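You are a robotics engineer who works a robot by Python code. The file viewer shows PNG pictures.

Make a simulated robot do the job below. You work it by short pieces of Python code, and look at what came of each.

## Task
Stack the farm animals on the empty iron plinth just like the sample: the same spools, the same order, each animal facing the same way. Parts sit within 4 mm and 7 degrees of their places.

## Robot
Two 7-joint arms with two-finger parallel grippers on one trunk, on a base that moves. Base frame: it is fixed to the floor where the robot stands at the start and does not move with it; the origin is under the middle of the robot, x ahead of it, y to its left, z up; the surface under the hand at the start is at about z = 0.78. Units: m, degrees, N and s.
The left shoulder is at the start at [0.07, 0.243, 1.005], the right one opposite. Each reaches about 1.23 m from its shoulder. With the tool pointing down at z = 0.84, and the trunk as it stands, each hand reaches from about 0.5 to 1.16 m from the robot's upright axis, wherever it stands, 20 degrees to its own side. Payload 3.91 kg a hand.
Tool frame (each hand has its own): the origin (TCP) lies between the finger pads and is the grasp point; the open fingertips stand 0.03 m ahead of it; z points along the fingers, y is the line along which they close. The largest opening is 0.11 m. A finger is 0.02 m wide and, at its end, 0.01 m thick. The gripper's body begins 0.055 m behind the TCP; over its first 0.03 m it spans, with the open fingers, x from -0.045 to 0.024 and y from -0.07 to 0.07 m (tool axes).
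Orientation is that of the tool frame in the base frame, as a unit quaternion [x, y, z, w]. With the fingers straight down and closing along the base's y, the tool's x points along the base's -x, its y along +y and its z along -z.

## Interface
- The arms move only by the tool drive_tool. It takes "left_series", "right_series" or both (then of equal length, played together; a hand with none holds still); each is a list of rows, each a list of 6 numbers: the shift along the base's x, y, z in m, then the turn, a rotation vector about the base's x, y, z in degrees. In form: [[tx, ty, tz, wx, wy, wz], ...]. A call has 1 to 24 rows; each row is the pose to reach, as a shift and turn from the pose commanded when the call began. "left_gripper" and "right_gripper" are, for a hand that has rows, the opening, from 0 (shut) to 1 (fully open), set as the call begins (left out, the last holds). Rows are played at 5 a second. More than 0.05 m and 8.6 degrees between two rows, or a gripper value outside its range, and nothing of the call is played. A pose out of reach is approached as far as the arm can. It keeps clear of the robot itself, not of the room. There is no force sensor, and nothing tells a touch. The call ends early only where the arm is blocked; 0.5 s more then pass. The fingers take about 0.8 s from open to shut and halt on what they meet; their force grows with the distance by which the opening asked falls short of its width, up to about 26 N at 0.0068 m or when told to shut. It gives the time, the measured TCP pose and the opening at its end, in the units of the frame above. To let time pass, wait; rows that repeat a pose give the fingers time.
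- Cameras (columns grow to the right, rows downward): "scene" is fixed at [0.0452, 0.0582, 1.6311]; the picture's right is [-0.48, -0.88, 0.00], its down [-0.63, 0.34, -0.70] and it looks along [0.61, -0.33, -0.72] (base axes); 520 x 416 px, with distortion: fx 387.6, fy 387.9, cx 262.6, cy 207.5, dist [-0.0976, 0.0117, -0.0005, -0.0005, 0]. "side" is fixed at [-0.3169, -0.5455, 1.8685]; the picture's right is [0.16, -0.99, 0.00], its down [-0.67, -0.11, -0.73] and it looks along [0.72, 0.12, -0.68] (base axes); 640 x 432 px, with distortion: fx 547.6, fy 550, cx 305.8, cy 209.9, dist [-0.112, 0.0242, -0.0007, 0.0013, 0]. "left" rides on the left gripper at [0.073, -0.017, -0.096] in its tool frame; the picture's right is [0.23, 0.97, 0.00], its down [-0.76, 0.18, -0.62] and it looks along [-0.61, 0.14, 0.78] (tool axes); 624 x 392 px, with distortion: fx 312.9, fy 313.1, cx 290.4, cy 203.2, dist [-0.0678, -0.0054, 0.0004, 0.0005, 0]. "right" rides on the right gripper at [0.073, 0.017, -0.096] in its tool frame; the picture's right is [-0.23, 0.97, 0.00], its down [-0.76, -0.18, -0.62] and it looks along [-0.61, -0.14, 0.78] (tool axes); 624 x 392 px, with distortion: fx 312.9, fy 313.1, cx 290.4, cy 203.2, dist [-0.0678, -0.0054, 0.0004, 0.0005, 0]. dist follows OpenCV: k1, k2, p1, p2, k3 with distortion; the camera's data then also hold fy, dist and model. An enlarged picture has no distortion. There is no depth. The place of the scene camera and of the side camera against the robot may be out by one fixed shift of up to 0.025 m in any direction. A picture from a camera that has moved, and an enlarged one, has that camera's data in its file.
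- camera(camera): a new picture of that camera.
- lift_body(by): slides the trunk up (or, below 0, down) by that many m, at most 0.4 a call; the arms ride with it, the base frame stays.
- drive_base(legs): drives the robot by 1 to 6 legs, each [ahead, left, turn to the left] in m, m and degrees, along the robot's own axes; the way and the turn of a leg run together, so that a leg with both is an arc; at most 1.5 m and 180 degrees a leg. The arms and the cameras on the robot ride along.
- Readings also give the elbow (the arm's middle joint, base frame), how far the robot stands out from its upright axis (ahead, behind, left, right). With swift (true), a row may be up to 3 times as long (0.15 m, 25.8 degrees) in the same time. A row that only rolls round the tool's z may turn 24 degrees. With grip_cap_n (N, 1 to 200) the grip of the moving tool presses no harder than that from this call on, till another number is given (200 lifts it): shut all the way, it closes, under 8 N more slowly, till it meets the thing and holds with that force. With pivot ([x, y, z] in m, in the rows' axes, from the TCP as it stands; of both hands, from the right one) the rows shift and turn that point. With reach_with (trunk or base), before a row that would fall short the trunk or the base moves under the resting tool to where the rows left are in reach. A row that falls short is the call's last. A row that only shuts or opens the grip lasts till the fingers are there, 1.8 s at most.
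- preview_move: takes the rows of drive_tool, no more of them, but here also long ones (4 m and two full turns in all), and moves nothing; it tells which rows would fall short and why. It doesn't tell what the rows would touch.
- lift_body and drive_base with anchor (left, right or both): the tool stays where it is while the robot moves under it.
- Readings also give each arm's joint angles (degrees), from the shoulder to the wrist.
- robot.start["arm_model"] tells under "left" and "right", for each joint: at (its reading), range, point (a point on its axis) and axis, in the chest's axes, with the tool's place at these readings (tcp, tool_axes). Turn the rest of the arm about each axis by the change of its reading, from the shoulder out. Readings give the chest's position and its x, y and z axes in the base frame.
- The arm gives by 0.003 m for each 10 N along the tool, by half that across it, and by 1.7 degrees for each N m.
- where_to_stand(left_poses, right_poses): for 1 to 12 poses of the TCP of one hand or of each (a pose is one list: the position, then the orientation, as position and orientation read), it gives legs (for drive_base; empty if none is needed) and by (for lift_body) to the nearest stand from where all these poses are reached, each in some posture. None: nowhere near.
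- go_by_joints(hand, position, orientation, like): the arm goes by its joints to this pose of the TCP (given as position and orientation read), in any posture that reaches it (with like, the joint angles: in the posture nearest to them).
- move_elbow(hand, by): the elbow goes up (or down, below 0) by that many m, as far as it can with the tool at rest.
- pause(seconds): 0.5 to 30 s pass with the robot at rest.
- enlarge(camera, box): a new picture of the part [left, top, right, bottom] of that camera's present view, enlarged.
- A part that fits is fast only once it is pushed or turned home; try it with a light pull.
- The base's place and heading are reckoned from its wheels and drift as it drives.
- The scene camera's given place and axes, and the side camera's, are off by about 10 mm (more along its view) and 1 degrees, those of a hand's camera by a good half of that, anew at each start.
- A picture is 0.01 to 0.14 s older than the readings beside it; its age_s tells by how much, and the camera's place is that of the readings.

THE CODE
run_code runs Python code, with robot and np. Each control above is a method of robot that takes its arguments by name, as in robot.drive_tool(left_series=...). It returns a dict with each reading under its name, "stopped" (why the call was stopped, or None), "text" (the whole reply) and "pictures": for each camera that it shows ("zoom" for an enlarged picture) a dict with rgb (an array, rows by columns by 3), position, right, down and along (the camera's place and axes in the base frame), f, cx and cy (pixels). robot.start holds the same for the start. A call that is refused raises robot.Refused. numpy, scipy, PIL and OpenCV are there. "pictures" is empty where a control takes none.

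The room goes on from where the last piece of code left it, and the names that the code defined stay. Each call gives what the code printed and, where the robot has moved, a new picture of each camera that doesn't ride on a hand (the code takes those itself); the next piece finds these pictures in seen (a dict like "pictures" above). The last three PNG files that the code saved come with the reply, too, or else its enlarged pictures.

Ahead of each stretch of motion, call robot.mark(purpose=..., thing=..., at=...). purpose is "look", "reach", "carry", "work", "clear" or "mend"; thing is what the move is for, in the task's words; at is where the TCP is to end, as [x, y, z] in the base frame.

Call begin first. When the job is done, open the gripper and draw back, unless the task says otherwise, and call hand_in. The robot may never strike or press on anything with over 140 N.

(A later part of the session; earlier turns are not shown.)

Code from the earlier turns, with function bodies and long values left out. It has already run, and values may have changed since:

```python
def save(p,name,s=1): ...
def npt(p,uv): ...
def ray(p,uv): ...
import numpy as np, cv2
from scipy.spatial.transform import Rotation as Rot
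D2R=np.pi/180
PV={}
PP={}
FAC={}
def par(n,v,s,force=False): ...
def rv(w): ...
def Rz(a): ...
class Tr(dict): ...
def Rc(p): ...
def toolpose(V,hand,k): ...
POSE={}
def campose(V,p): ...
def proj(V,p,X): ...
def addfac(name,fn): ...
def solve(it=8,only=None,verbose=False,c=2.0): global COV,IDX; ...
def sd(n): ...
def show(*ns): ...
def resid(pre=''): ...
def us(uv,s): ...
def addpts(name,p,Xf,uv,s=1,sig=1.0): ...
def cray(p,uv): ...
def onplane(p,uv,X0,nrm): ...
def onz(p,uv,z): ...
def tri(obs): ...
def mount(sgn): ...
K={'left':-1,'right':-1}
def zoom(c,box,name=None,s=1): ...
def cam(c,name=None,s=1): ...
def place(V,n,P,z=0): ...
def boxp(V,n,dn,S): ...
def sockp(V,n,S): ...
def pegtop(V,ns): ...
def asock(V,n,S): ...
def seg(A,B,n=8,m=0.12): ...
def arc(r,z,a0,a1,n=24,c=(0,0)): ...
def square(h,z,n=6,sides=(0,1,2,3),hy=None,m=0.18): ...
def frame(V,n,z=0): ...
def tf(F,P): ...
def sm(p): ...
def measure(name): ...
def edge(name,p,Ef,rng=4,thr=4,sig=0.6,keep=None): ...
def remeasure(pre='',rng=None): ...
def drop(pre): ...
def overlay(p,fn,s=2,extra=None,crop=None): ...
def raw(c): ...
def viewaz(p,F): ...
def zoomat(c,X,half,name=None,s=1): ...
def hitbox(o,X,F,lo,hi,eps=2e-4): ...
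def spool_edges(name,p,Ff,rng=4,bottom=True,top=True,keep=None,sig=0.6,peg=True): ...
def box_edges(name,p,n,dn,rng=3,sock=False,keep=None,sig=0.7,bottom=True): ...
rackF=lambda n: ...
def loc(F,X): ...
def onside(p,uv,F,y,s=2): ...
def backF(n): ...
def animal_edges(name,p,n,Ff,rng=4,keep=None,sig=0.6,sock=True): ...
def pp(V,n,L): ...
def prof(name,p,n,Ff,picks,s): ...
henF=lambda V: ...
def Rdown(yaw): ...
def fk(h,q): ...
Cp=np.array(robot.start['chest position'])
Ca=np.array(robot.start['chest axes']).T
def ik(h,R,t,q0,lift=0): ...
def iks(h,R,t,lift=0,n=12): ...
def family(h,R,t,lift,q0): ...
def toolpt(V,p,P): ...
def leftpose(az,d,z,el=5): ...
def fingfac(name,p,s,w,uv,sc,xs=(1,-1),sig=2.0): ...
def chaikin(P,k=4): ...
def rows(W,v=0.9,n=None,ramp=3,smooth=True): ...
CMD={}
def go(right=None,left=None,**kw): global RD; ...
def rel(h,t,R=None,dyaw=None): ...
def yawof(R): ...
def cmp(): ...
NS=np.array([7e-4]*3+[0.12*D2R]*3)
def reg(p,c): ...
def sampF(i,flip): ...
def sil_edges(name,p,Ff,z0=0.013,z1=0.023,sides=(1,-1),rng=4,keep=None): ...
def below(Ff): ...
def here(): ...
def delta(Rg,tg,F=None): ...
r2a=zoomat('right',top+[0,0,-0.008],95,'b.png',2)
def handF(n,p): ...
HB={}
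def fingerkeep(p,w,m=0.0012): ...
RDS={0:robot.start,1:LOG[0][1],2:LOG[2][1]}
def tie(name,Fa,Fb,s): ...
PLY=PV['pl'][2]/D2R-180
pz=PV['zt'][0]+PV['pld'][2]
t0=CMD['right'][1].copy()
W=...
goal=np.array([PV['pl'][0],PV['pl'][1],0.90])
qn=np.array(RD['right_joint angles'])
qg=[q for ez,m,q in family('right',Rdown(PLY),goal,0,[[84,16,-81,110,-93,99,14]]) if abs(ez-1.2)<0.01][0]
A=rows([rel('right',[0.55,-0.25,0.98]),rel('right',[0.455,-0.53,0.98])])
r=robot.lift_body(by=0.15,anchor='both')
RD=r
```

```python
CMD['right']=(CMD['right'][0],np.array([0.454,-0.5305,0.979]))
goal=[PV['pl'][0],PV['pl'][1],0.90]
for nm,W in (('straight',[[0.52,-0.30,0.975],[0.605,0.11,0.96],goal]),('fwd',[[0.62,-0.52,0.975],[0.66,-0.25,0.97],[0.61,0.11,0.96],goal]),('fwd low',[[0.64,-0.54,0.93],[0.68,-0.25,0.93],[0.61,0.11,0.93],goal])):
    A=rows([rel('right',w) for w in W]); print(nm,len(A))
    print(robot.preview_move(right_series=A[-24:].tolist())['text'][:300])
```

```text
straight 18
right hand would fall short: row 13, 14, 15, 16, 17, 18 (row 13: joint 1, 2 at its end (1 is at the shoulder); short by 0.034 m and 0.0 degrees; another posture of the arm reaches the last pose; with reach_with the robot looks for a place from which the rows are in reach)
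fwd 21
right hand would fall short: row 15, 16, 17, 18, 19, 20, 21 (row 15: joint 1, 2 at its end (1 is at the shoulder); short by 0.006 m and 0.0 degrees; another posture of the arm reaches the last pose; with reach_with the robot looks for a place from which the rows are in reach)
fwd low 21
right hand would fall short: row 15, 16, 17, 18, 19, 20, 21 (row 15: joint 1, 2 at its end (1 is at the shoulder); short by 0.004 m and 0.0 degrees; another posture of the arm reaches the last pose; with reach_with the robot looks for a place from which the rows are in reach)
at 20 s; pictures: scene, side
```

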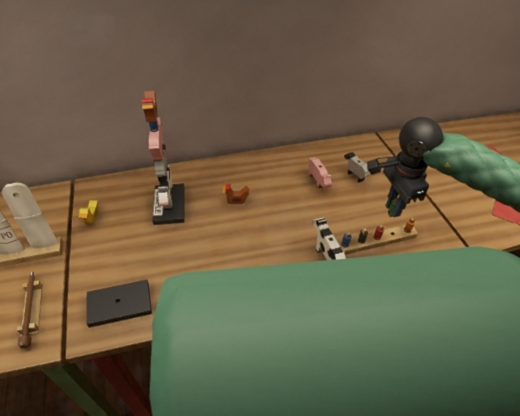

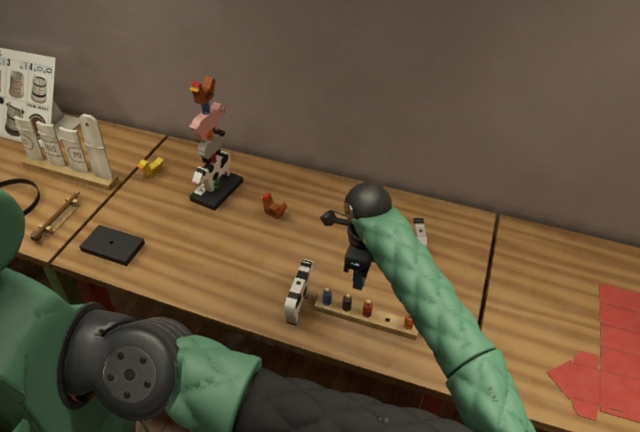

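```python
qn=np.array(RD['right_joint angles']); LIFT=0.152
cands={}
for goal in ([0.52,-0.42,0.99],[0.56,-0.25,0.99],[0.59,-0.05,0.98]):
    fam=family('right',Rdown(PLY),np.array(goal),LIFT,[[88,50,-92,125,-90,90,-20]])
    qg=[q for ez,m,q in fam if abs(ez-1.2)<0.01][0]; cands[goal[1]]=(goal,qg); print(goal,np.round(qg))
    for s in np.linspace(0,1,7):
        R,t,pts=fk('right',qn+(qg-qn)*s); print('  ',round(s,2),Ca@t+Cp+[0,0,LIFT],'z',(Ca@R)[:,2],'elbow',Ca@pts[3]+Cp+[0,0,LIFT])
```

```text
[0.52, -0.42, 0.99] [ 125.   82. -125.  133.  -86.   87.  -29.]
   0.0 [ 0.4498 -0.5304  0.9806] z [ 0.0013  0.0004 -1.    ] elbow [ 0.0224 -0.7772  1.086 ]
   0.17 [ 0.4775 -0.4794  0.9657] z [ 0.0101  0.0832 -0.9965] elbow [ 0.0717 -0.7753  1.0605]
   0.33 [ 0.5011 -0.433   0.9638] z [ 0.0085  0.1164 -0.9932] elbow [ 0.1235 -0.7729  1.0622]
   0.5 [ 0.5166 -0.4015  0.9691] z [ 0.0037  0.1058 -0.9944] elbow [ 0.1646 -0.771   1.0872]
   0.67 [ 0.5242 -0.3903  0.9768] z [ 0.0009  0.0683 -0.9977] elbow [ 0.1863 -0.7704  1.1261]
   0.83 [ 0.5251 -0.3985  0.9845] z [ 0.0002  0.0262 -0.9997] elbow [ 0.1857 -0.7713  1.1673]
   1.0 [ 0.52 -0.42  0.99] z [-0.  0. -1.] elbow [ 0.1663 -0.7736  1.2   ]
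[0.56, -0.25, 0.99] [100.  62. -98. 132. -86.  87.  -9.]
   0.0 [ 0.4498 -0.5304  0.9806] z [ 0.0013  0.0004 -1.    ] elbow [ 0.0224 -0.7772  1.086 ]
   0.17 [ 0.4693 -0.4859  0.9542] z [ 0.0142  0.1301 -0.9914] elbow [ 0.052  -0.7699  1.0353]
   0.33 [ 0.4977 -0.4216  0.9417] z [ 0.013   0.2327 -0.9725] elbow [ 0.1099 -0.7593  1.0002]
   0.5 [ 0.5245 -0.3493  0.945 ] z [-0.0046  0.2797 -0.9601] elbow [ 0.1862 -0.746   0.9954]
   0.67 [ 0.5424 -0.2858  0.958 ] z [-0.0242  0.2539 -0.967 ] elbow [ 0.2643 -0.7314  1.0291]
   0.83 [ 0.5522 -0.2482  0.9733] z [-0.0252  0.1546 -0.9877] elbow [ 0.3248 -0.7169  1.1007]
   1.0 [ 0.56 -0.25  0.99] z [-0.  0. -1.] elbow [ 0.35   -0.7039  1.2   ]
[0.59, -0.05, 0.98] [ 96.  38. -95. 124. -87.  86.   8.]
   0.0 [ 0.4498 -0.5304  0.9806] z [ 0.0013  0.0004 -1.    ] elbow [ 0.0224 -0.7772  1.086 ]
   0.17 [ 0.4675 -0.4942  0.9356] z [ 0.0183  0.1957 -0.9805] elbow [ 0.0353 -0.7601  1.0017]
   0.33 [ 0.5108 -0.4079  0.9092] z [ 0.0136  0.3732 -0.9277] elbow [ 0.1061 -0.7319  0.9279]
   0.5 [ 0.5562 -0.2879  0.9166] z [-0.0349  0.4696 -0.8823] elbow [ 0.2221 -0.6934  0.8985]
   0.67 [ 0.5791 -0.1647  0.9456] z [-0.0959  0.4406 -0.8926] elbow [ 0.3537 -0.647   0.9355]
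   0.83 [ 0.5807 -0.0749  0.9694] z [-0.0987  0.2752 -0.9563] elbow [ 0.4634 -0.5962  1.0416]
   1.0 [ 0.59 -0.05  0.98] z [-0.  0. -1.] elbow [ 0.5175 -0.5443  1.2   ]
at 20 s; pictures: none, as the robot has not moved
```

```python
goal=[0.54,-0.34,1.02]
fam=family('right',Rdown(PLY),np.array(goal),LIFT,[[88,50,-92,125,-90,90,-20]])
qg=[q for ez,m,q in fam if abs(ez-1.2)<0.01][0]; print(np.round(qg))
print(min((Ca@fk('right',qn+(qg-qn)*s)[1]+Cp)[2]+LIFT for s in np.linspace(0,1,21)))
robot.mark(purpose='carry',thing='green spool',at=[float(PV['pl'][0]),float(PV['pl'][1]),float(pz+0.037)])
r=robot.go_by_joints(hand='right',position=goal,orientation=Rot.from_matrix(Rdown(PLY)).as_quat().tolist(),like=qg.tolist()); RD=r; print(r['text'])
CMD['right']=(Rdown(PLY),np.array(goal))
A=rows([rel('right',[0.603,0.10,0.97]),rel('right',[PV['pl'][0],PV['pl'][1],0.888])])
pv=robot.preview_move(right_series=A.tolist())['text']; print(pv)
if pv.startswith('every') and r['right_elbow'][2]>1.1: go(A)
```

```text
[ 105.   74. -100.  133.  -84.   91.  -19.]
0.9630771255612104
clock: 31.2
left_position: [0.4569, 0.4274, 1.0099]
left_orientation: [0.536, 0.7, -0.195, 0.43]
left_grip_width: 0.11
left_joint angles: [81.7, 110.1, -88.5, 137.5, 131.8, -41.6, -70.1]
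left_elbow: [-0.0804, 0.7633, 1.1751]
right_position: [0.5404, -0.3405, 1.0191]
right_orientation: [0.775, 0.632, -0.003, 0.0]
right_grip_width: 0.0209
right_joint angles: [102.7, 73.9, -95.9, 133.5, -83.2, 92.3, -18.8]
right_elbow: [0.2507, -0.7497, 1.1903]
trunk travel left (down, up): [-0.6, 0.34]
robot x, y, heading: [-0.0033, 0.0013, -0.1]
stands out: [0.6, 0.27, 0.845, 0.834]
chest position: [0.0045, 0.0017, 1.1544]
chest axes: [[1.0, 0.0, -0.0043], [0.0, 1.0, -0.0007], [0.0043, 0.0007, 1.0]]
every row is in reach
stopped None | t 34.5 | R [0.6088, 0.1408, 0.889] [0.775, 0.632, 0.0, -0.003] w 0.0209 
  cmd [0.6093 0.1407 0.888 ] elbow [0.5982, -0.3584, 1.1585] q [90.6, 16.3, -98.9, 110.2, -92.7, 81.3, 15.6]
at 34 s; pictures: scene, side
```

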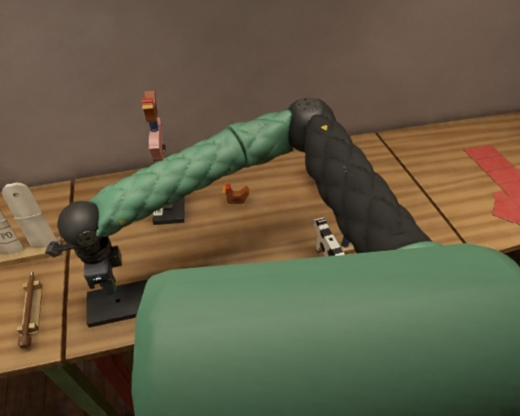

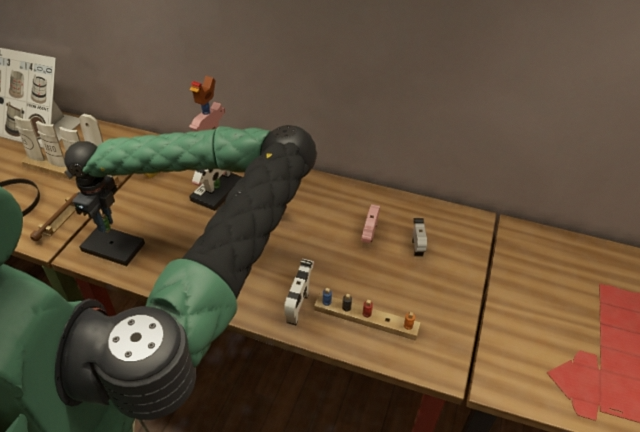

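```python
R3=cam('right'); L3=cam('left'); cmp(); print(K)
S0=np.r_[PV['pl'][:2],pz]
r3a=zoomat('right',S0+[0,0,0.03],125,'a.png',2)
l3a=zoomat('left',S0+[0,0,0.032],75,'b.png',2)
s3a=zoomat('side',S0+[0,0,0.03],53,'c.png',2)
```

```text
right campose-reading [-0.2365  2.2    -0.7712] tool [ 2.1053 -0.673   0.778 ] [-0.0946 -0.1578  0.0019] | campose-cmd [-0.6905  2.2691  0.2288] [ 0.1718  0.0594 -0.0128]
left campose-reading [ 0.825  -0.0294  0.1145] tool [-0.1573  0.7679  0.2829] [0.1239 0.0337 0.1205] | campose-cmd [-0.0242  3.4064  0.7367] [0.0992 0.0779 0.3189]
{'left': 2, 'right': 3}
at 34 s; pictures: a.png, b.png, c.png
```

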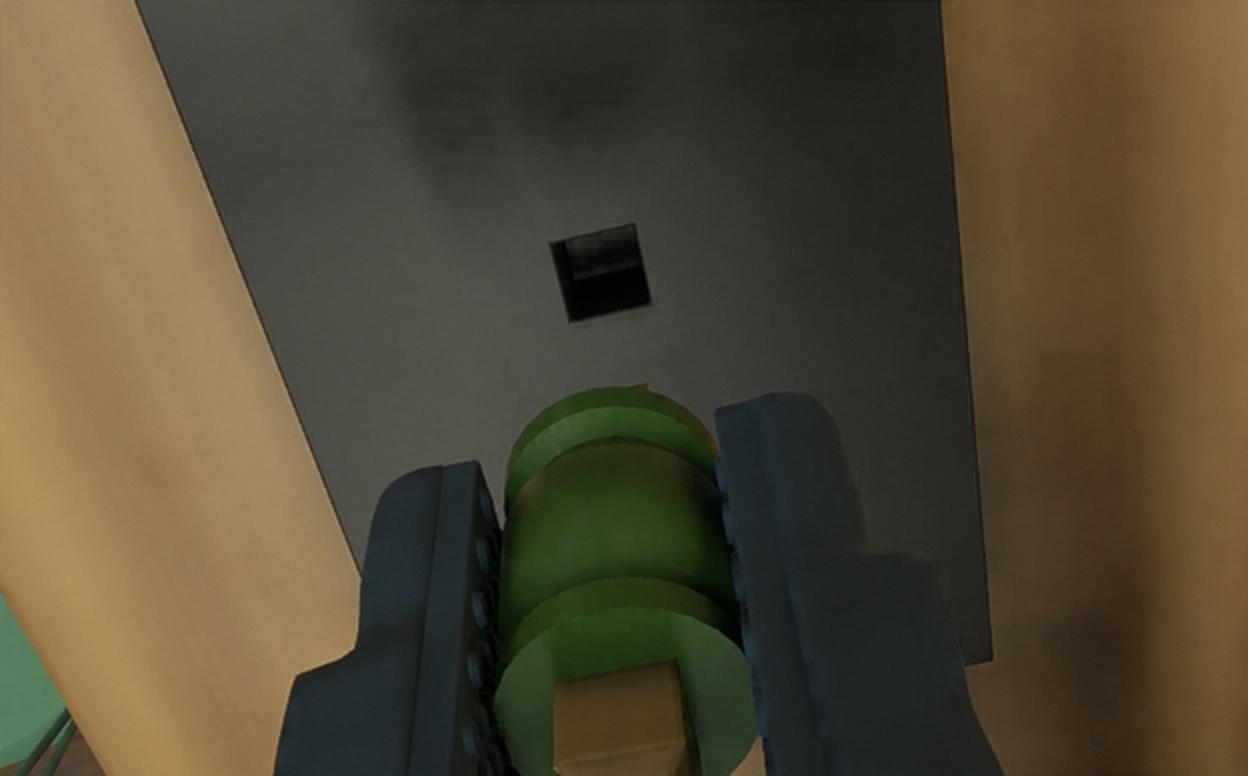

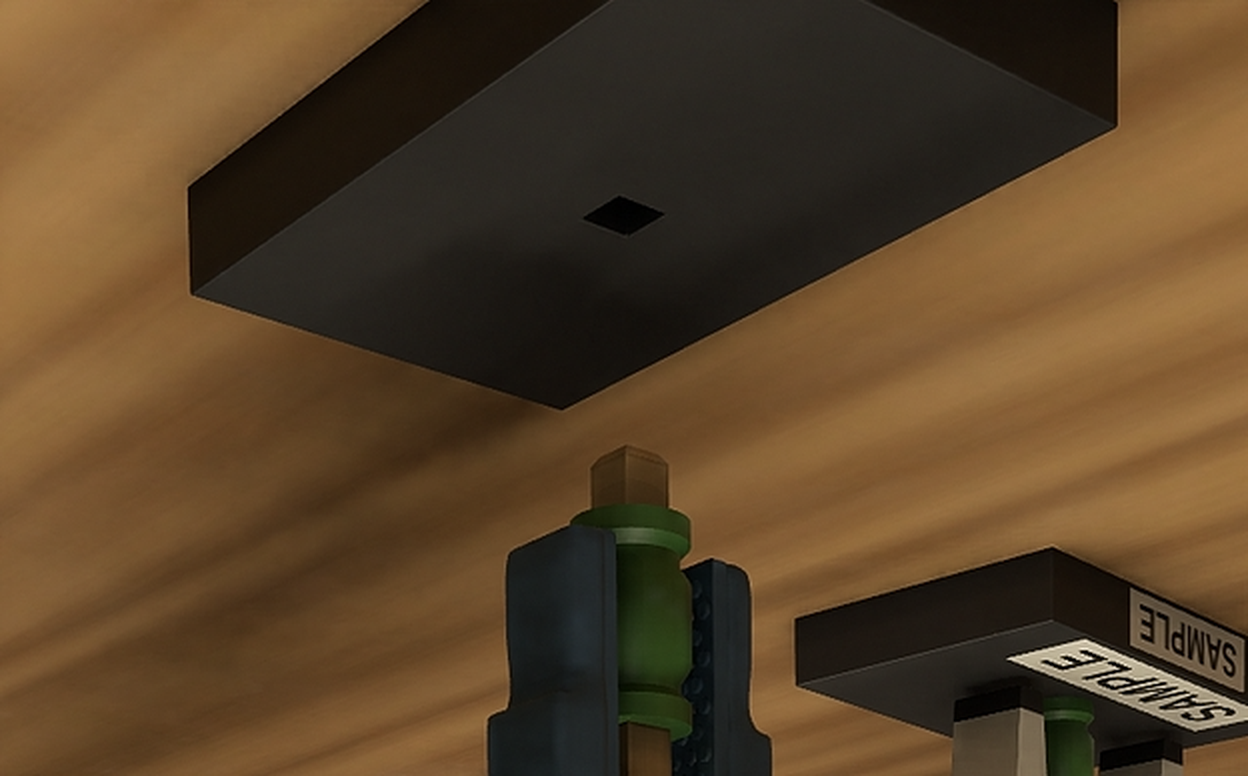

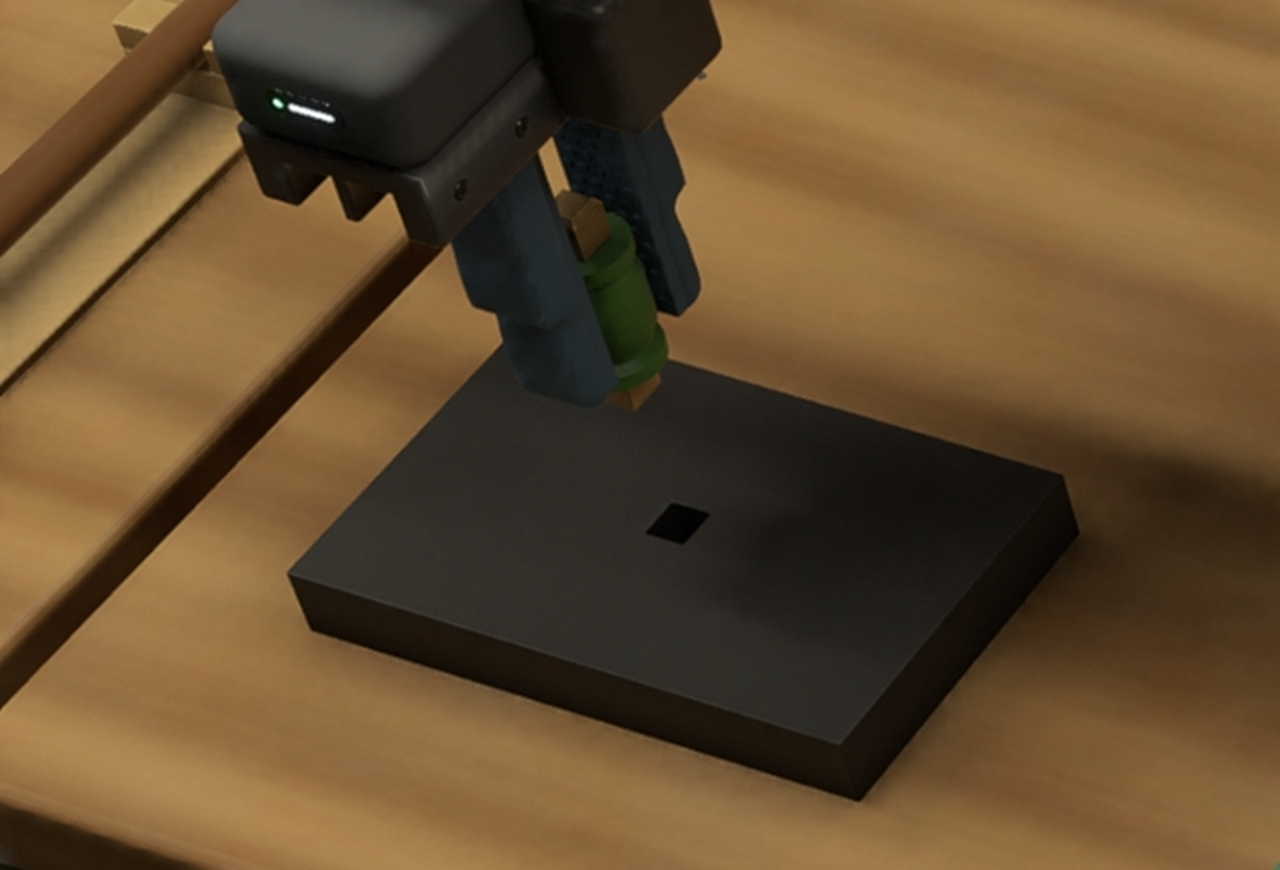

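```python
NS[:3]=1e-3
for n in PV:
    if n.startswith('n_'): PP[n]=(PP[n][0],NS.copy())
def addread(k,rd,h='right',s=5e-4):
    pos=np.array(rd[h+'_position']); addfac('!rd_%s%d'%(h,k),lambda V:(toolpose(V,h,k)[1]-pos)/s)
for k in RDS: addread(k,RDS[k])
addread(3,RD); RDS[3]=RD
def peg_sil(name,p,Ff,z0,z1,rng=4,keep=None,which=(0,1),sig=0.6):
    az,d=viewaz(p,Ff(PV)); C=np.array([[1,1],[1,-1],[-1,-1],[-1,1]]); s=C@np.array([-np.sin(az),np.cos(az)]); Cs=C[[s.argmin(),s.argmax()]][list(which)]
    def Ef(V):
        w=V['spd'][2]; return tf(Ff(V),np.concatenate([seg([c[0]*w,c[1]*w,z0],[c[0]*w,c[1]*w,z1],8,0) for c in Cs]))
    edge(name,p,Ef,rng,keep=keep,sig=sig)
def handkeep(p,k,w):
    def kp(X,u):
        F=toolpose(PV,'right',k); o=campose(PV,p)[1]; ok=np.ones(len(X),bool)
        for s in (1,-1):
            y0,y1=sorted([s*(w/2-0.0005),s*(w/2+0.012)]); ok&=~hitbox(o,X,F,[-0.0115,y0,-0.06],[0.0115,y1,0.0312],eps=0)
            y0,y1=sorted([s*(w/2),s*(w/2+0.018)]); ok&=~hitbox(o,X,F,[-0.012,y0,-0.06],[0.012,y1,0.012],eps=0)
        ok&=~hitbox(o,X,F,[-0.047,-0.075,-0.2],[0.027,0.075,-0.052],eps=0)
        return ok
    return kp
def heldF(n,k): return handF(n,{'k':k})
addpts('pl_r3a',r3a,lambda V:np.r_[sockp(V,'pl',[[1,1],[1,-1],[-1,-1],[-1,1]]),boxp(V,'pl','pld',[[-1,-1,1]])],[[549,242],[636,223],[653,305],[569,323],[993,660]],2,1.5)
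addpts('pl_l3a',l3a,lambda V:np.r_[boxp(V,'pl','pld',[[-1,1,1],[-1,-1,1],[1,-1,1],[-1,1,0]]),boxp(V,'spl','pld',[[1,-1,1],[1,1,1],[1,1,0],[1,-1,0]])],[[191,294],[563,410],[1117,126],[188,186],[1053,620],[796,685],[795,618],[1052,547]],2)
solve()
hk=fingerkeep(r3a,0.021)
box_edges('p3_r',r3a,'pl','pld',4,sock=True,keep=lambda X,u:hk(X,u)&~hitbox(campose(PV,r3a)[1],X,heldF('green',3)(PV),[-.012,-.012,-.012],[.012,.012,.05]),bottom=False,sig=1)
box_edges('p3_l',l3a,'pl','pld',4,sock=True)
box_edges('p3_s',s3a,'pl','pld',4,sock=True,keep=handkeep(s3a,3,0.021))
spool_edges('p3_hr',r3a,heldF('green',3),rng=6,keep=hk,sig=1.0,peg=False)
peg_sil('p3_peg',l3a,heldF('green',3),-0.009,-0.004,rng=6)
spool_edges('p3_hl',l3a,heldF('green',3),rng=5,top=False,keep=handkeep(l3a,3,0.021))
spool_edges('p3_hs',s3a,heldF('green',3),rng=4,keep=handkeep(s3a,3,0.021),peg=False)
solve(); remeasure('p3_',3); solve(); resid('p3_')
show('h_green','c_right','pl','zt','n_right3','spd','pld')
def err(Fa,Fb): return (Fa[1]-Fb[1])*1000,Rot.from_matrix(Fa[0]@Fb[0].T).as_rotvec(degrees=True)
plF=lambda V:frame(V,'pl',V['pld'][2])
print('spool - socket',err(heldF('green',3)(PV),plF(PV)))
for k in RDS:
    R,t=toolpose(PV,'right',k); print(k,'fit-reading',(t-RDS[k]['right_position'])*1000,'fit-campose',(t-POSE['right',k][1])*1000)
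overlay(r3a,'a.png',1.5);overlay(l3a,'b.png',1.5);overlay(s3a,'c.png',1.5)
```

```text
p3_r 38 med 0.50 max 1.4
p3_l 78 med 0.13 max 0.4
p3_s 94 med 0.15 max 0.7
p3_hr 24 med 0.29 max 1.9
p3_peg 16 med 0.08 max 0.2
p3_hl 14 med 0.19 max 0.7
p3_hs 19 med 0.33 max 2.5
h_green [ 0.14 -0.1  36.4   0.2  -6.89  2.03] +- [ 0.27  0.13  0.72  2.04  2.   11.29]
c_right [ 3.79 -4.08  1.92  1.03  1.41  8.46] +- [0.29 0.22 0.73 1.18 1.26 1.24]
pl [ 608.47  141.05 1368.5 ] +- [0.42 0.46 0.87]
zt [779.66] +- [0.73]
n_right3 [-1.65  0.7  -0.75 -0.   -2.51 -0.45] +- [0.41 0.39 0.29 1.51 1.5  1.73]
spd [10.96 35.82  4.95 12.24  1.92] +- [0.01 0.05 0.01 0.19 0.19]
pld [149.67  89.69  19.43] +- [0.12 0.08 0.06]
spool - socket (array([ 0.3183,  0.3731, 53.4809]), array([0.4202, 0.02  , 0.1275]))
0 fit-reading [ 0.544  -0.1083 -0.6708] fit-campose [-1.2523 -1.1501  0.3505]
1 fit-reading [0.0903 0.6394 0.0861] fit-campose [-1.0857 -0.1242  0.9594]
2 fit-reading [-0.0419 -0.091   0.1362] fit-campose [-0.2725 -1.0189 -0.2922]
3 fit-reading [ 0.1179  0.4447 -0.0274] fit-campose [ 0.3545 -1.7552  0.7438]
at 34 s; pictures: a.png, b.png, c.png
```

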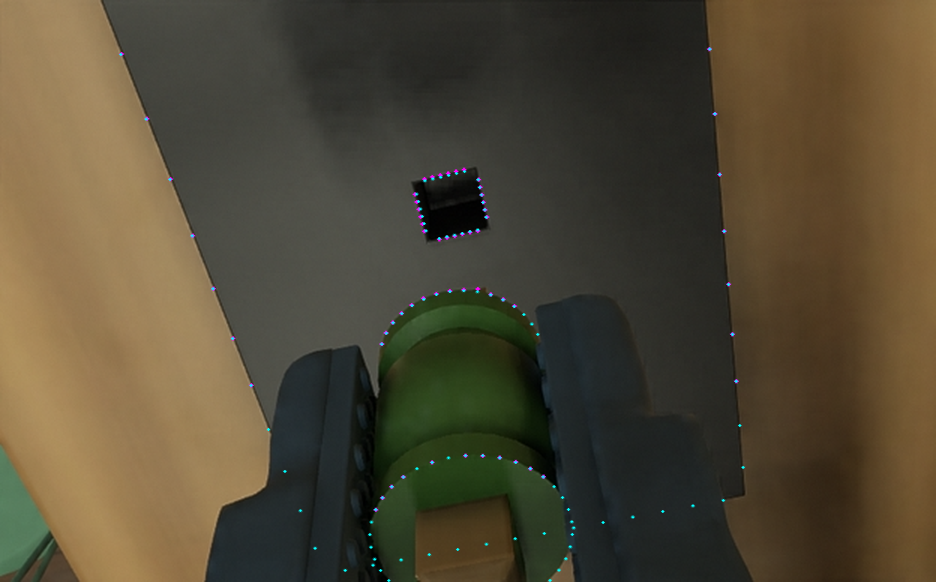

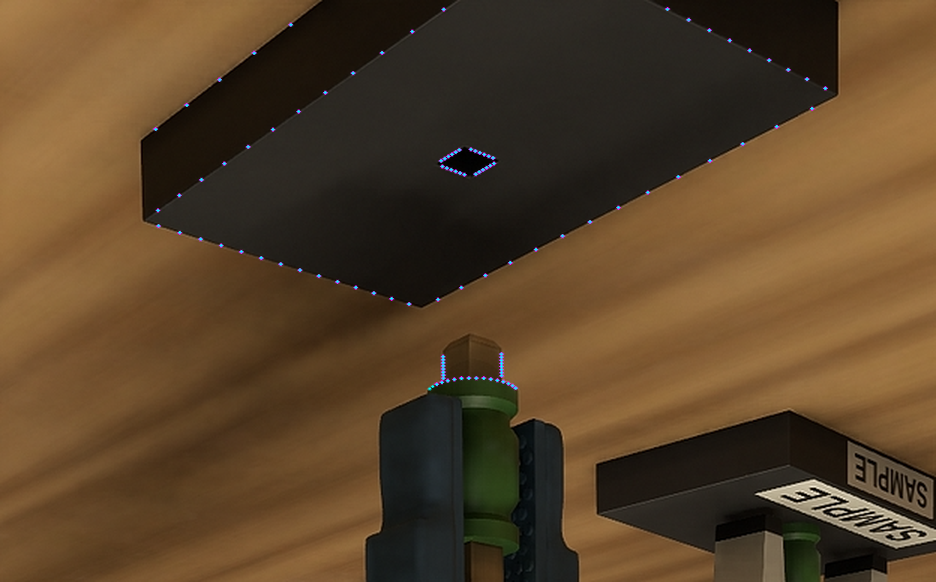

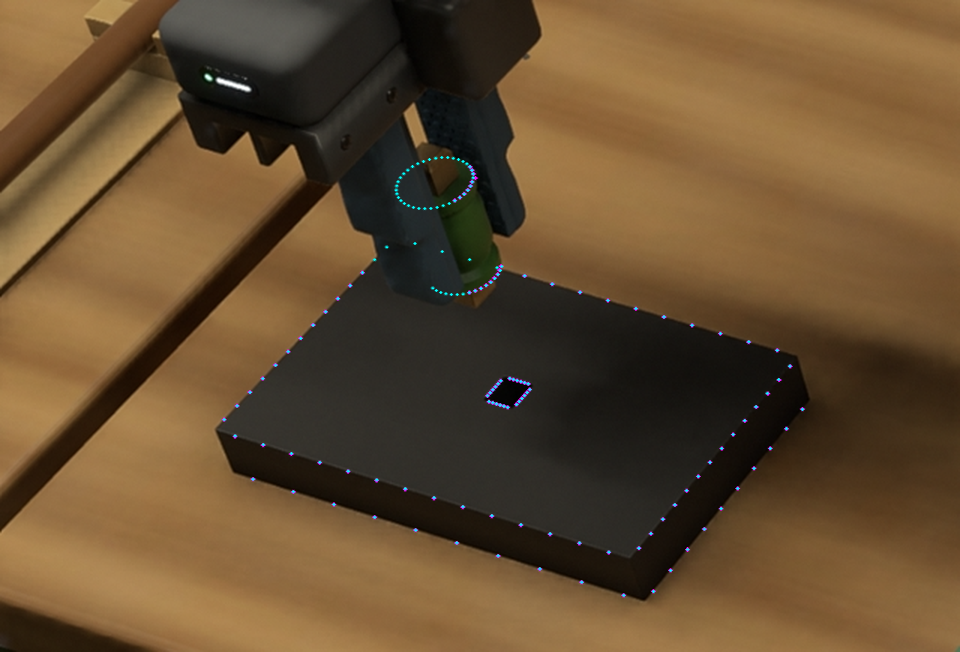

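```python
def goal_tool(n,Ft):
    h=PV['h_'+n]; Rh=HB[n]@rv(h[3:]); R=Ft[0]@Rh.T; return R,Ft[1]-R@h[:3]
def up(F,z): return F[0],F[1]+np.array([0,0,z])
Rg,tg=goal_tool('green',up(plF(PV),0.015)); d=delta(Rg,tg); print(d,tg)
go(rows([d*[1,1,0.5,1,1,1],d],n=4))
def snap():
    cam('right'); cam('left'); addread(K['right'],RD); RDS[K['right']]=RD; return K['right']
k=snap()
l4=zoomat('left',S0+[0,0,0.012],60,'a.png',2)
r4=zoomat('right',S0+[0,0,0.03],190)
addpts('dummy',l4,lambda V:boxp(V,'pl','pld',[[-1,-1,1]]),proj(PV,l4,boxp(PV,'pl','pld',[[-1,-1,1]])),1,50)
hk=fingerkeep(r4,0.021)
box_edges('p4_l',l4,'pl','pld',8,keep=handkeep(l4,k,0.021))
box_edges('p4_r',r4,'pl','pld',6,keep=lambda X,u:hk(X,u)&~hitbox(campose(PV,r4)[1],X,heldF('green',k)(PV),[-.012,-.012,-.012],[.012,.012,.05]),bottom=False,sig=1)
FAC.pop('dummy'); solve(); remeasure('p4_',4); solve()
peg_sil('p4_peg',l4,heldF('green',k),-0.009,-0.004,rng=6)
spool_edges('p4_hl',l4,heldF('green',k),rng=5,top=False,keep=handkeep(l4,k,0.021))
solve(); remeasure('p4_',3); solve(); resid('p4_')
print('spool - socket',err(heldF('green',k)(PV),plF(PV)), (toolpose(PV,'right',k)[1]-RD['right_position'])*1000)
overlay(l4,'a.png',2);overlay(r4,'b.png',1.5)
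```

```text
[-0.0003 -0.0001 -0.0385 -0.4202 -0.02   -0.1275] [0.6086 0.1411 0.8505]
stopped None | t 35.8 | R [0.6077, 0.1401, 0.8495] [0.775, 0.632, -0.004, 0.004] w 0.0209 
  cmd [0.6089 0.1406 0.8495] elbow [0.6016, -0.3523, 1.1388] q [89.0, 15.6, -101.5, 109.2, -95.1, 79.6, 15.8]
p4_l 52 med 0.09 max 0.3
p4_r 14 med 0.23 max 0.5
p4_peg 15 med 0.48 max 0.7
p4_hl 12 med 0.22 max 0.5
spool - socket (array([ 0.1368,  0.3789, 13.2326]), array([-0.1484, -0.1382,  0.0621])) [ 0.5107  0.9032 -0.5525]
at 36 s; pictures: scene, side, a.png, b.png
```

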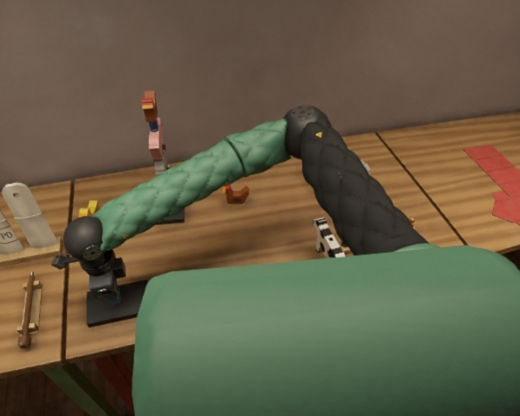

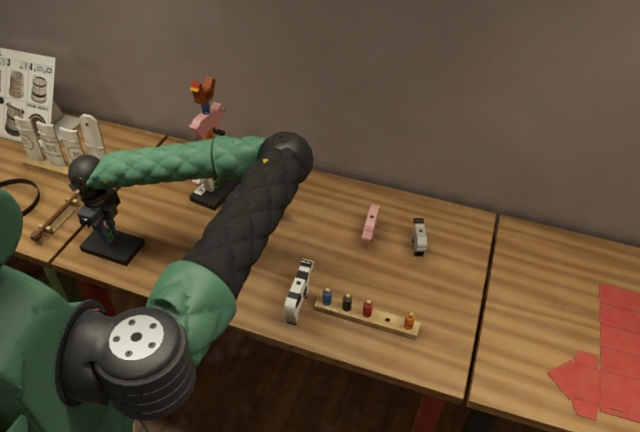

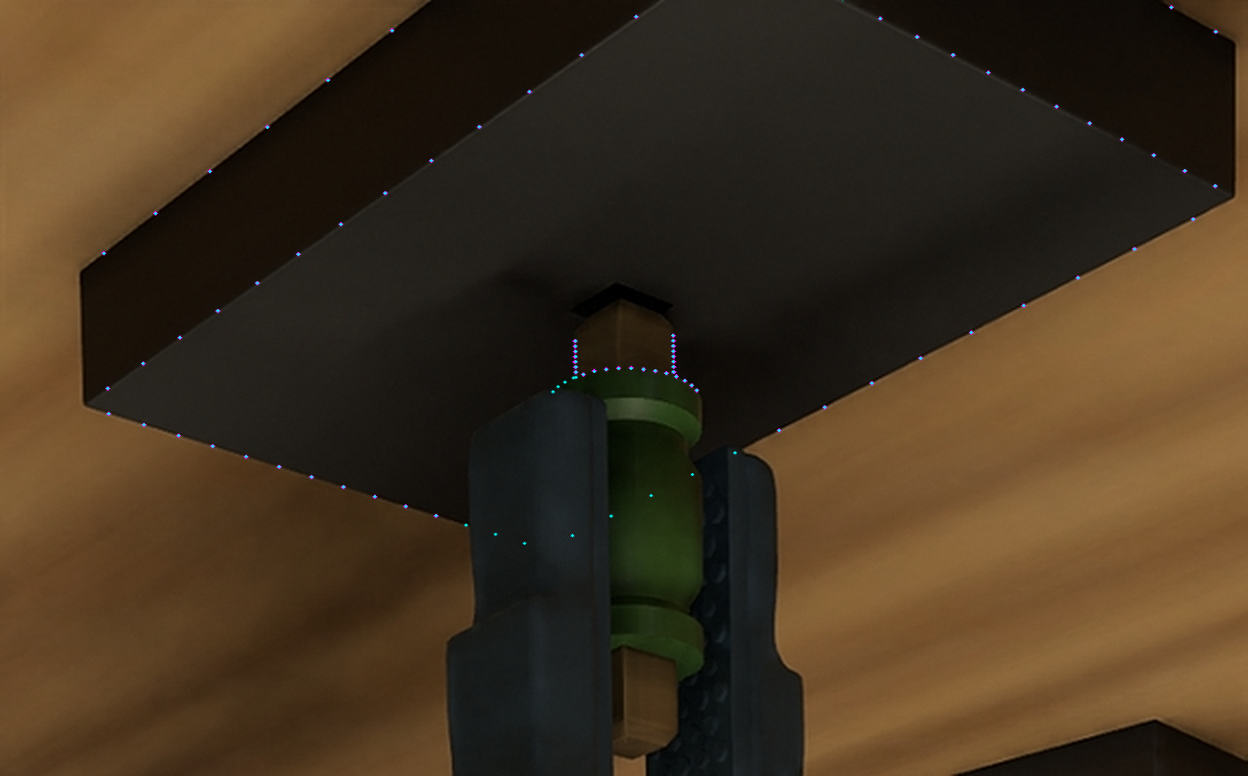

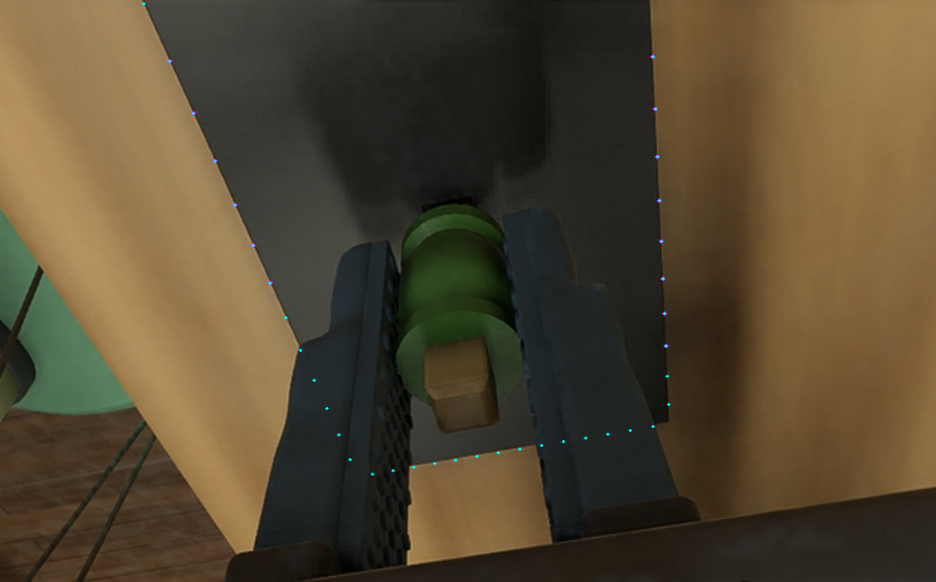

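```python
robot.mark(purpose='work',thing='green spool',at=[float(PV['pl'][0]),float(PV['pl'][1]),float(pz+0.0365)])
go([[-0.0001,-0.0003,z,0,0,0] for z in (-0.002,-0.005,-0.009,-0.0125,-0.0148,-0.016)])
k=snap()
l5=zoomat('left',S0+[0,0,0.012],60,'a.png',2)
box_edges('p5_l',l5,'pl','pld',8,keep=handkeep(l5,k,0.021)); solve(); remeasure('p5_',4); solve()
spool_edges('p5_hl',l5,heldF('green',k),rng=6,peg=False,keep=handkeep(l5,k,0.021))
solve(); remeasure('p5_',3); solve(); resid('p5_')
print('spool - socket',err(heldF('green',k)(PV),plF(PV)), (toolpose(PV,'right',k)[1]-RD['right_position'])*1000)
overlay(l5,'b.png',2)
```

```text
stopped None | t 37.2 | R [0.6091, 0.141, 0.8353] [0.775, 0.632, -0.003, 0.004] w 0.0209 
  cmd [0.6088 0.1403 0.8335] elbow [0.5975, -0.3508, 1.1308] q [88.2, 15.5, -102.1, 108.8, -96.1, 79.0, 15.7]
p5_l 49 med 0.09 max 0.4
p5_hl 19 med 0.14 max 0.5
spool - socket (array([ 0.2942, -0.182 ,  0.1646]), array([ 0.0569, -0.1507, -0.0265])) [-0.5091 -0.4758  0.4325]
at 37 s; pictures: scene, side, a.png, b.png
```

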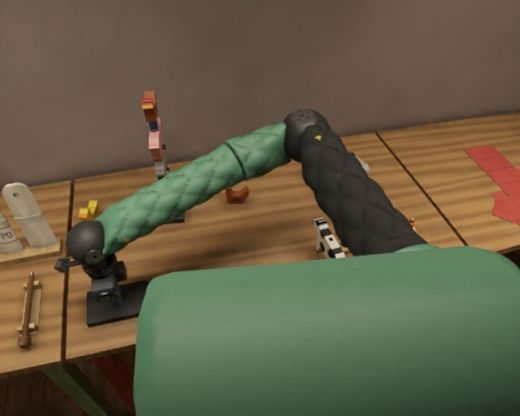

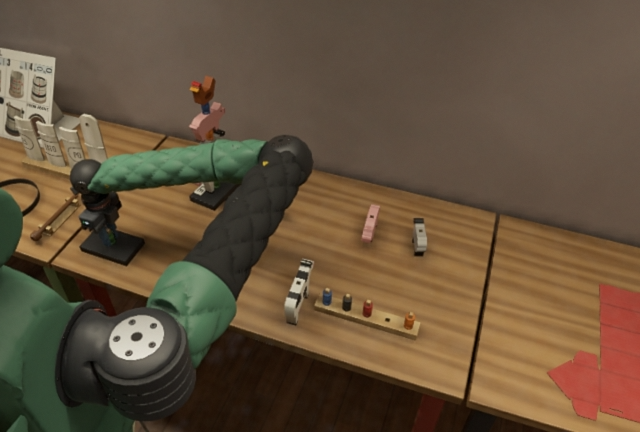

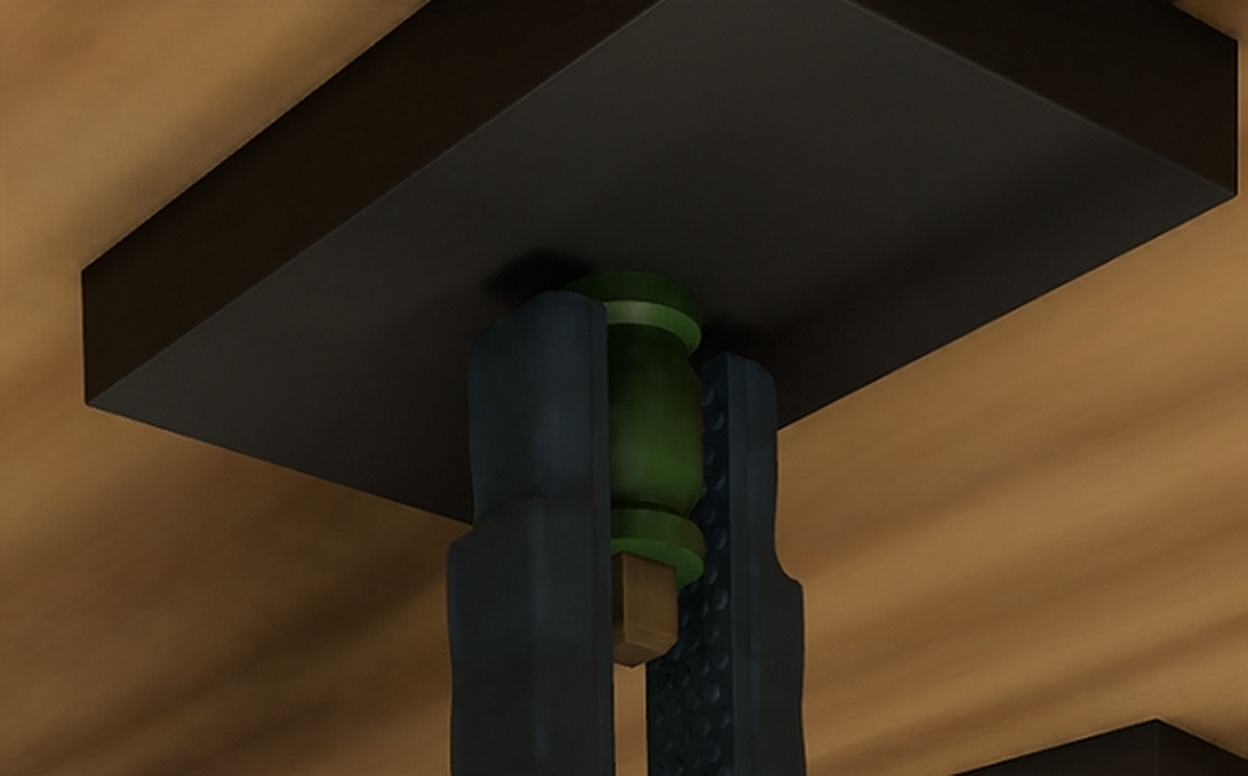

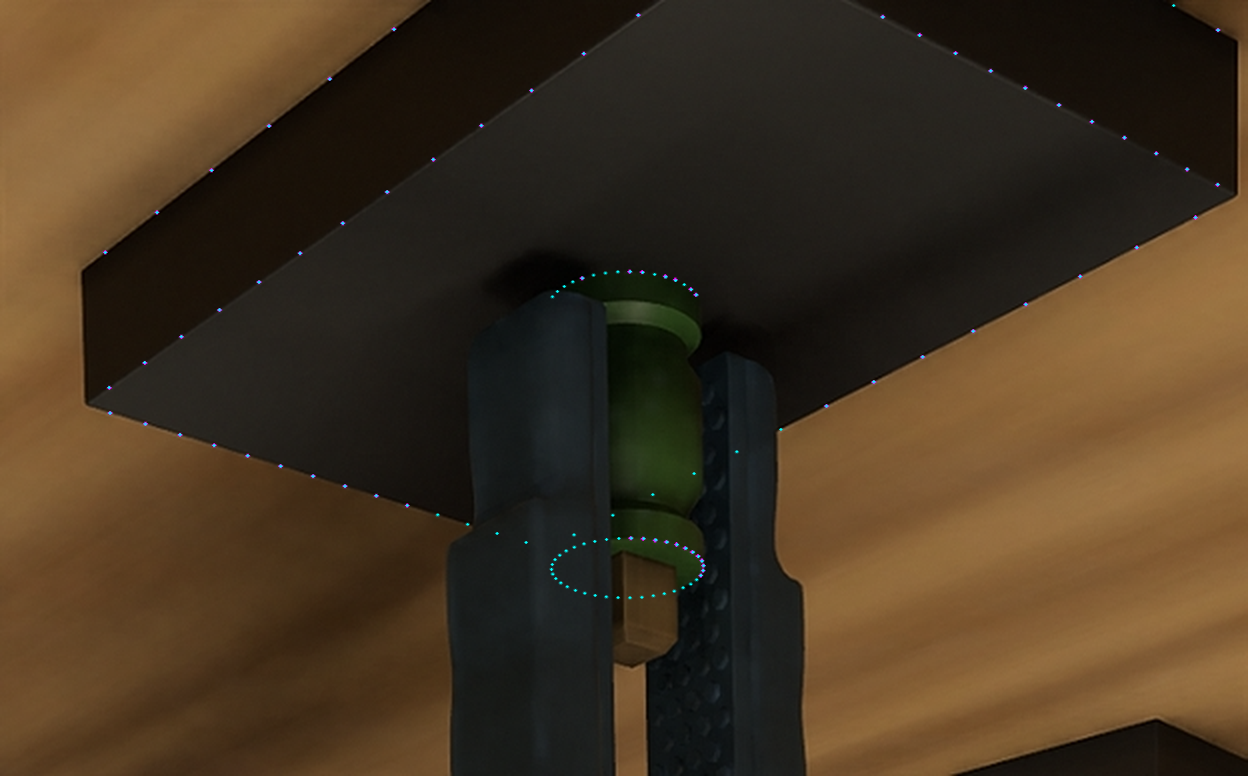

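```python
go([[0,0,0.0028,0,0,0],[0,0,0.0048,0,0,0]])
k=snap()
l6=zoomat('left',S0+[0,0,0.012],60,'a.png',1.5)
box_edges('p6_l',l6,'pl','pld',8,keep=handkeep(l6,k,0.021)); solve(); remeasure('p6_',4); solve()
spool_edges('p6_hl',l6,heldF('green',k),rng=6,peg=False,keep=handkeep(l6,k,0.021))
solve(); remeasure('p6_',3); solve(); resid('p6_')
print('spool - socket',err(heldF('green',k)(PV),plF(PV)), (toolpose(PV,'right',k)[1]-RD['right_position'])*1000)
```

```text
stopped None | t 38.0 | R [0.6069, 0.1403, 0.837] [0.775, 0.632, -0.005, 0.004] w 0.0209 
  cmd [0.6088 0.1403 0.8383] elbow [0.601, -0.3517, 1.1365] q [88.3, 15.5, -101.9, 108.9, -95.9, 79.2, 15.7]
p6_l 50 med 0.07 max 0.2
p6_hl 23 med 0.15 max 0.4
spool - socket (array([-0.0483,  0.1501,  1.9096]), array([ 0.0332, -0.0095, -0.0234])) [1.2062 0.4542 0.4133]
at 38 s; pictures: scene, side, a.png
```

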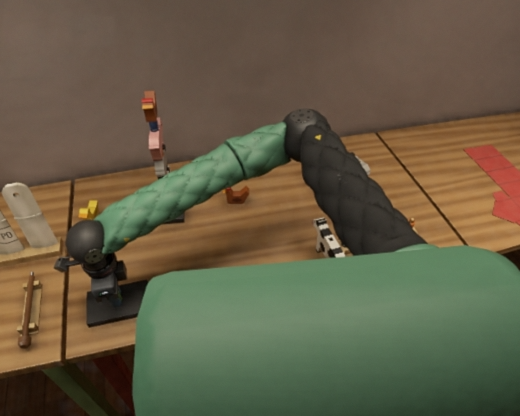

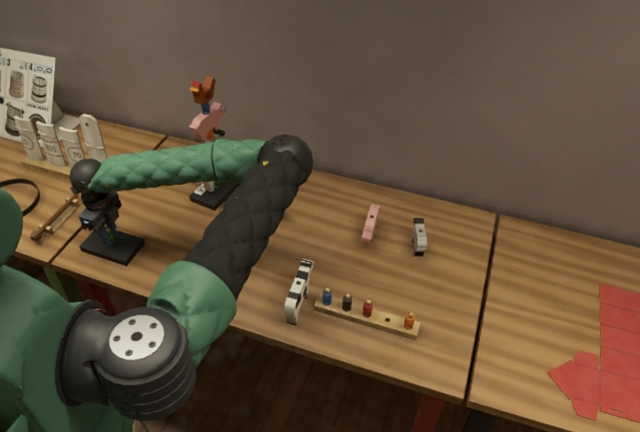

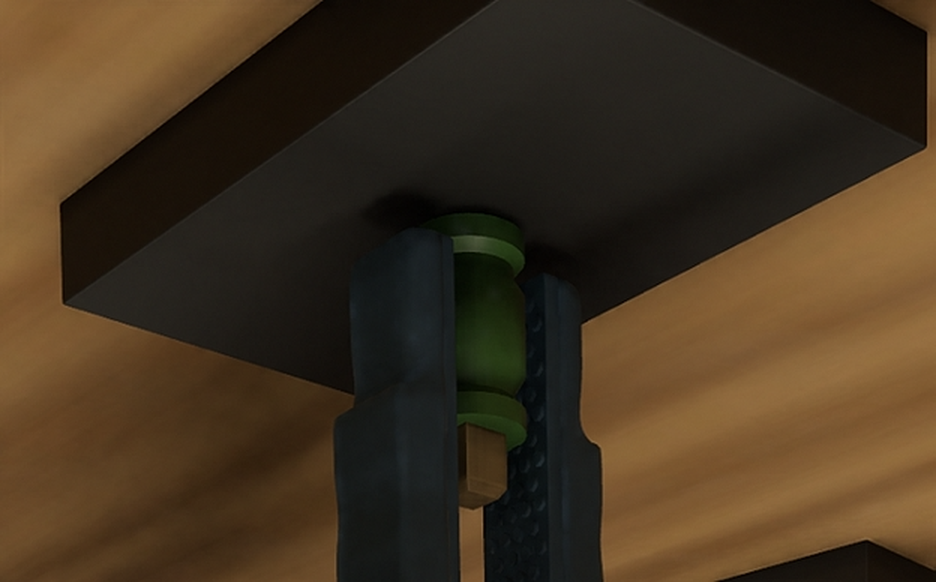

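```python
go([[0,0,z,0,0,0] for z in (0.004,0.009,0.012,0.009,0.004,0.0,-0.003,-0.006,-0.0085,-0.0085)])
def checkspool(tag,n,Ft,name=None,X=None,s=1.5):
    k=snap(); X=Ft(PV)[1] if X is None else X
    l=zoomat('left',X+[0,0,0.012],60,name,s)
    box_edges(tag+'l',l,'pl','pld',8,keep=handkeep(l,k,0.021)); solve(); remeasure(tag,4); solve()
    spool_edges(tag+'hl',l,heldF(n,k),rng=8,peg=False,keep=handkeep(l,k,0.021))
    solve(); remeasure(tag,3); solve(); resid(tag)
    print('spool - socket',err(heldF(n,k)(PV),Ft(PV)), (toolpose(PV,'right',k)[1]-RD['right_position'])*1000)
    return l
l7=checkspool('p7_','green',plF,'a.png')
```

```text
stopped None | t 40.1 | R [0.6084, 0.1404, 0.836] [0.775, 0.632, -0.004, 0.004] w 0.0209 
  cmd [0.6088 0.1403 0.8298] elbow [0.599, -0.3492, 1.1305] q [88.0, 15.4, -102.0, 108.6, -96.1, 79.2, 15.6]
p7_l 51 med 0.07 max 0.2
p7_hl 17 med 0.11 max 0.3
spool - socket (array([ 0.1653, -0.243 ,  0.2506]), array([-0.033 , -0.1914,  0.0029])) [-0.1534  0.0073 -0.2253]
at 40 s; pictures: scene, side, a.png
```

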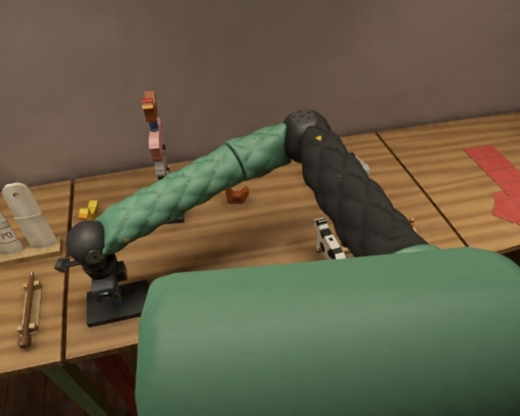

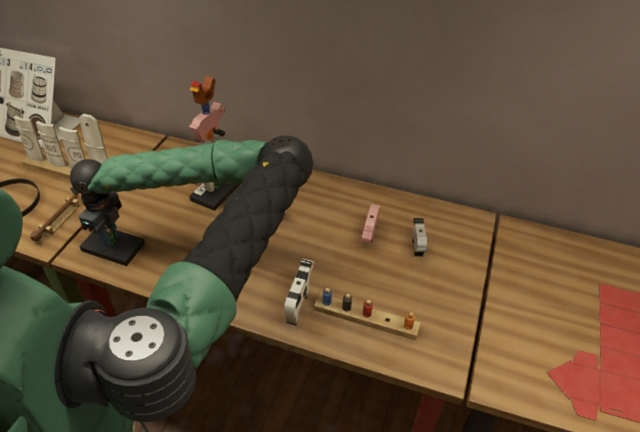

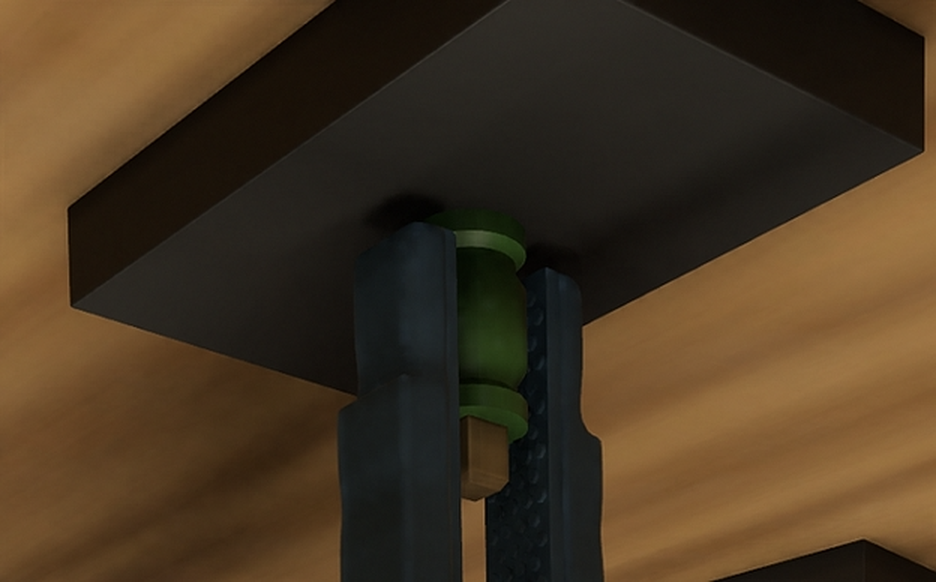

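```python
go([[0,0,0.004,0,0,0],[0,0,0.0068,0,0,0],[0,0,0.008,0,0,0]])
l8=checkspool('p8_','green',plF,'a.png')
```

```text
stopped None | t 41.0 | R [0.6085, 0.1404, 0.8372] [0.775, 0.632, -0.005, 0.004] w 0.0209 
  cmd [0.6088 0.1403 0.8378] elbow [0.5996, -0.3534, 1.1327] q [88.1, 15.5, -101.8, 108.9, -96.0, 79.3, 15.7]
p8_l 51 med 0.08 max 0.2
p8_hl 23 med 0.07 max 0.4
spool - socket (array([0.1021, 0.0664, 1.4467]), array([ 0.0484,  0.0801, -0.0613])) [-0.117   0.2659 -0.2232]
at 41 s; pictures: scene, side, a.png
```

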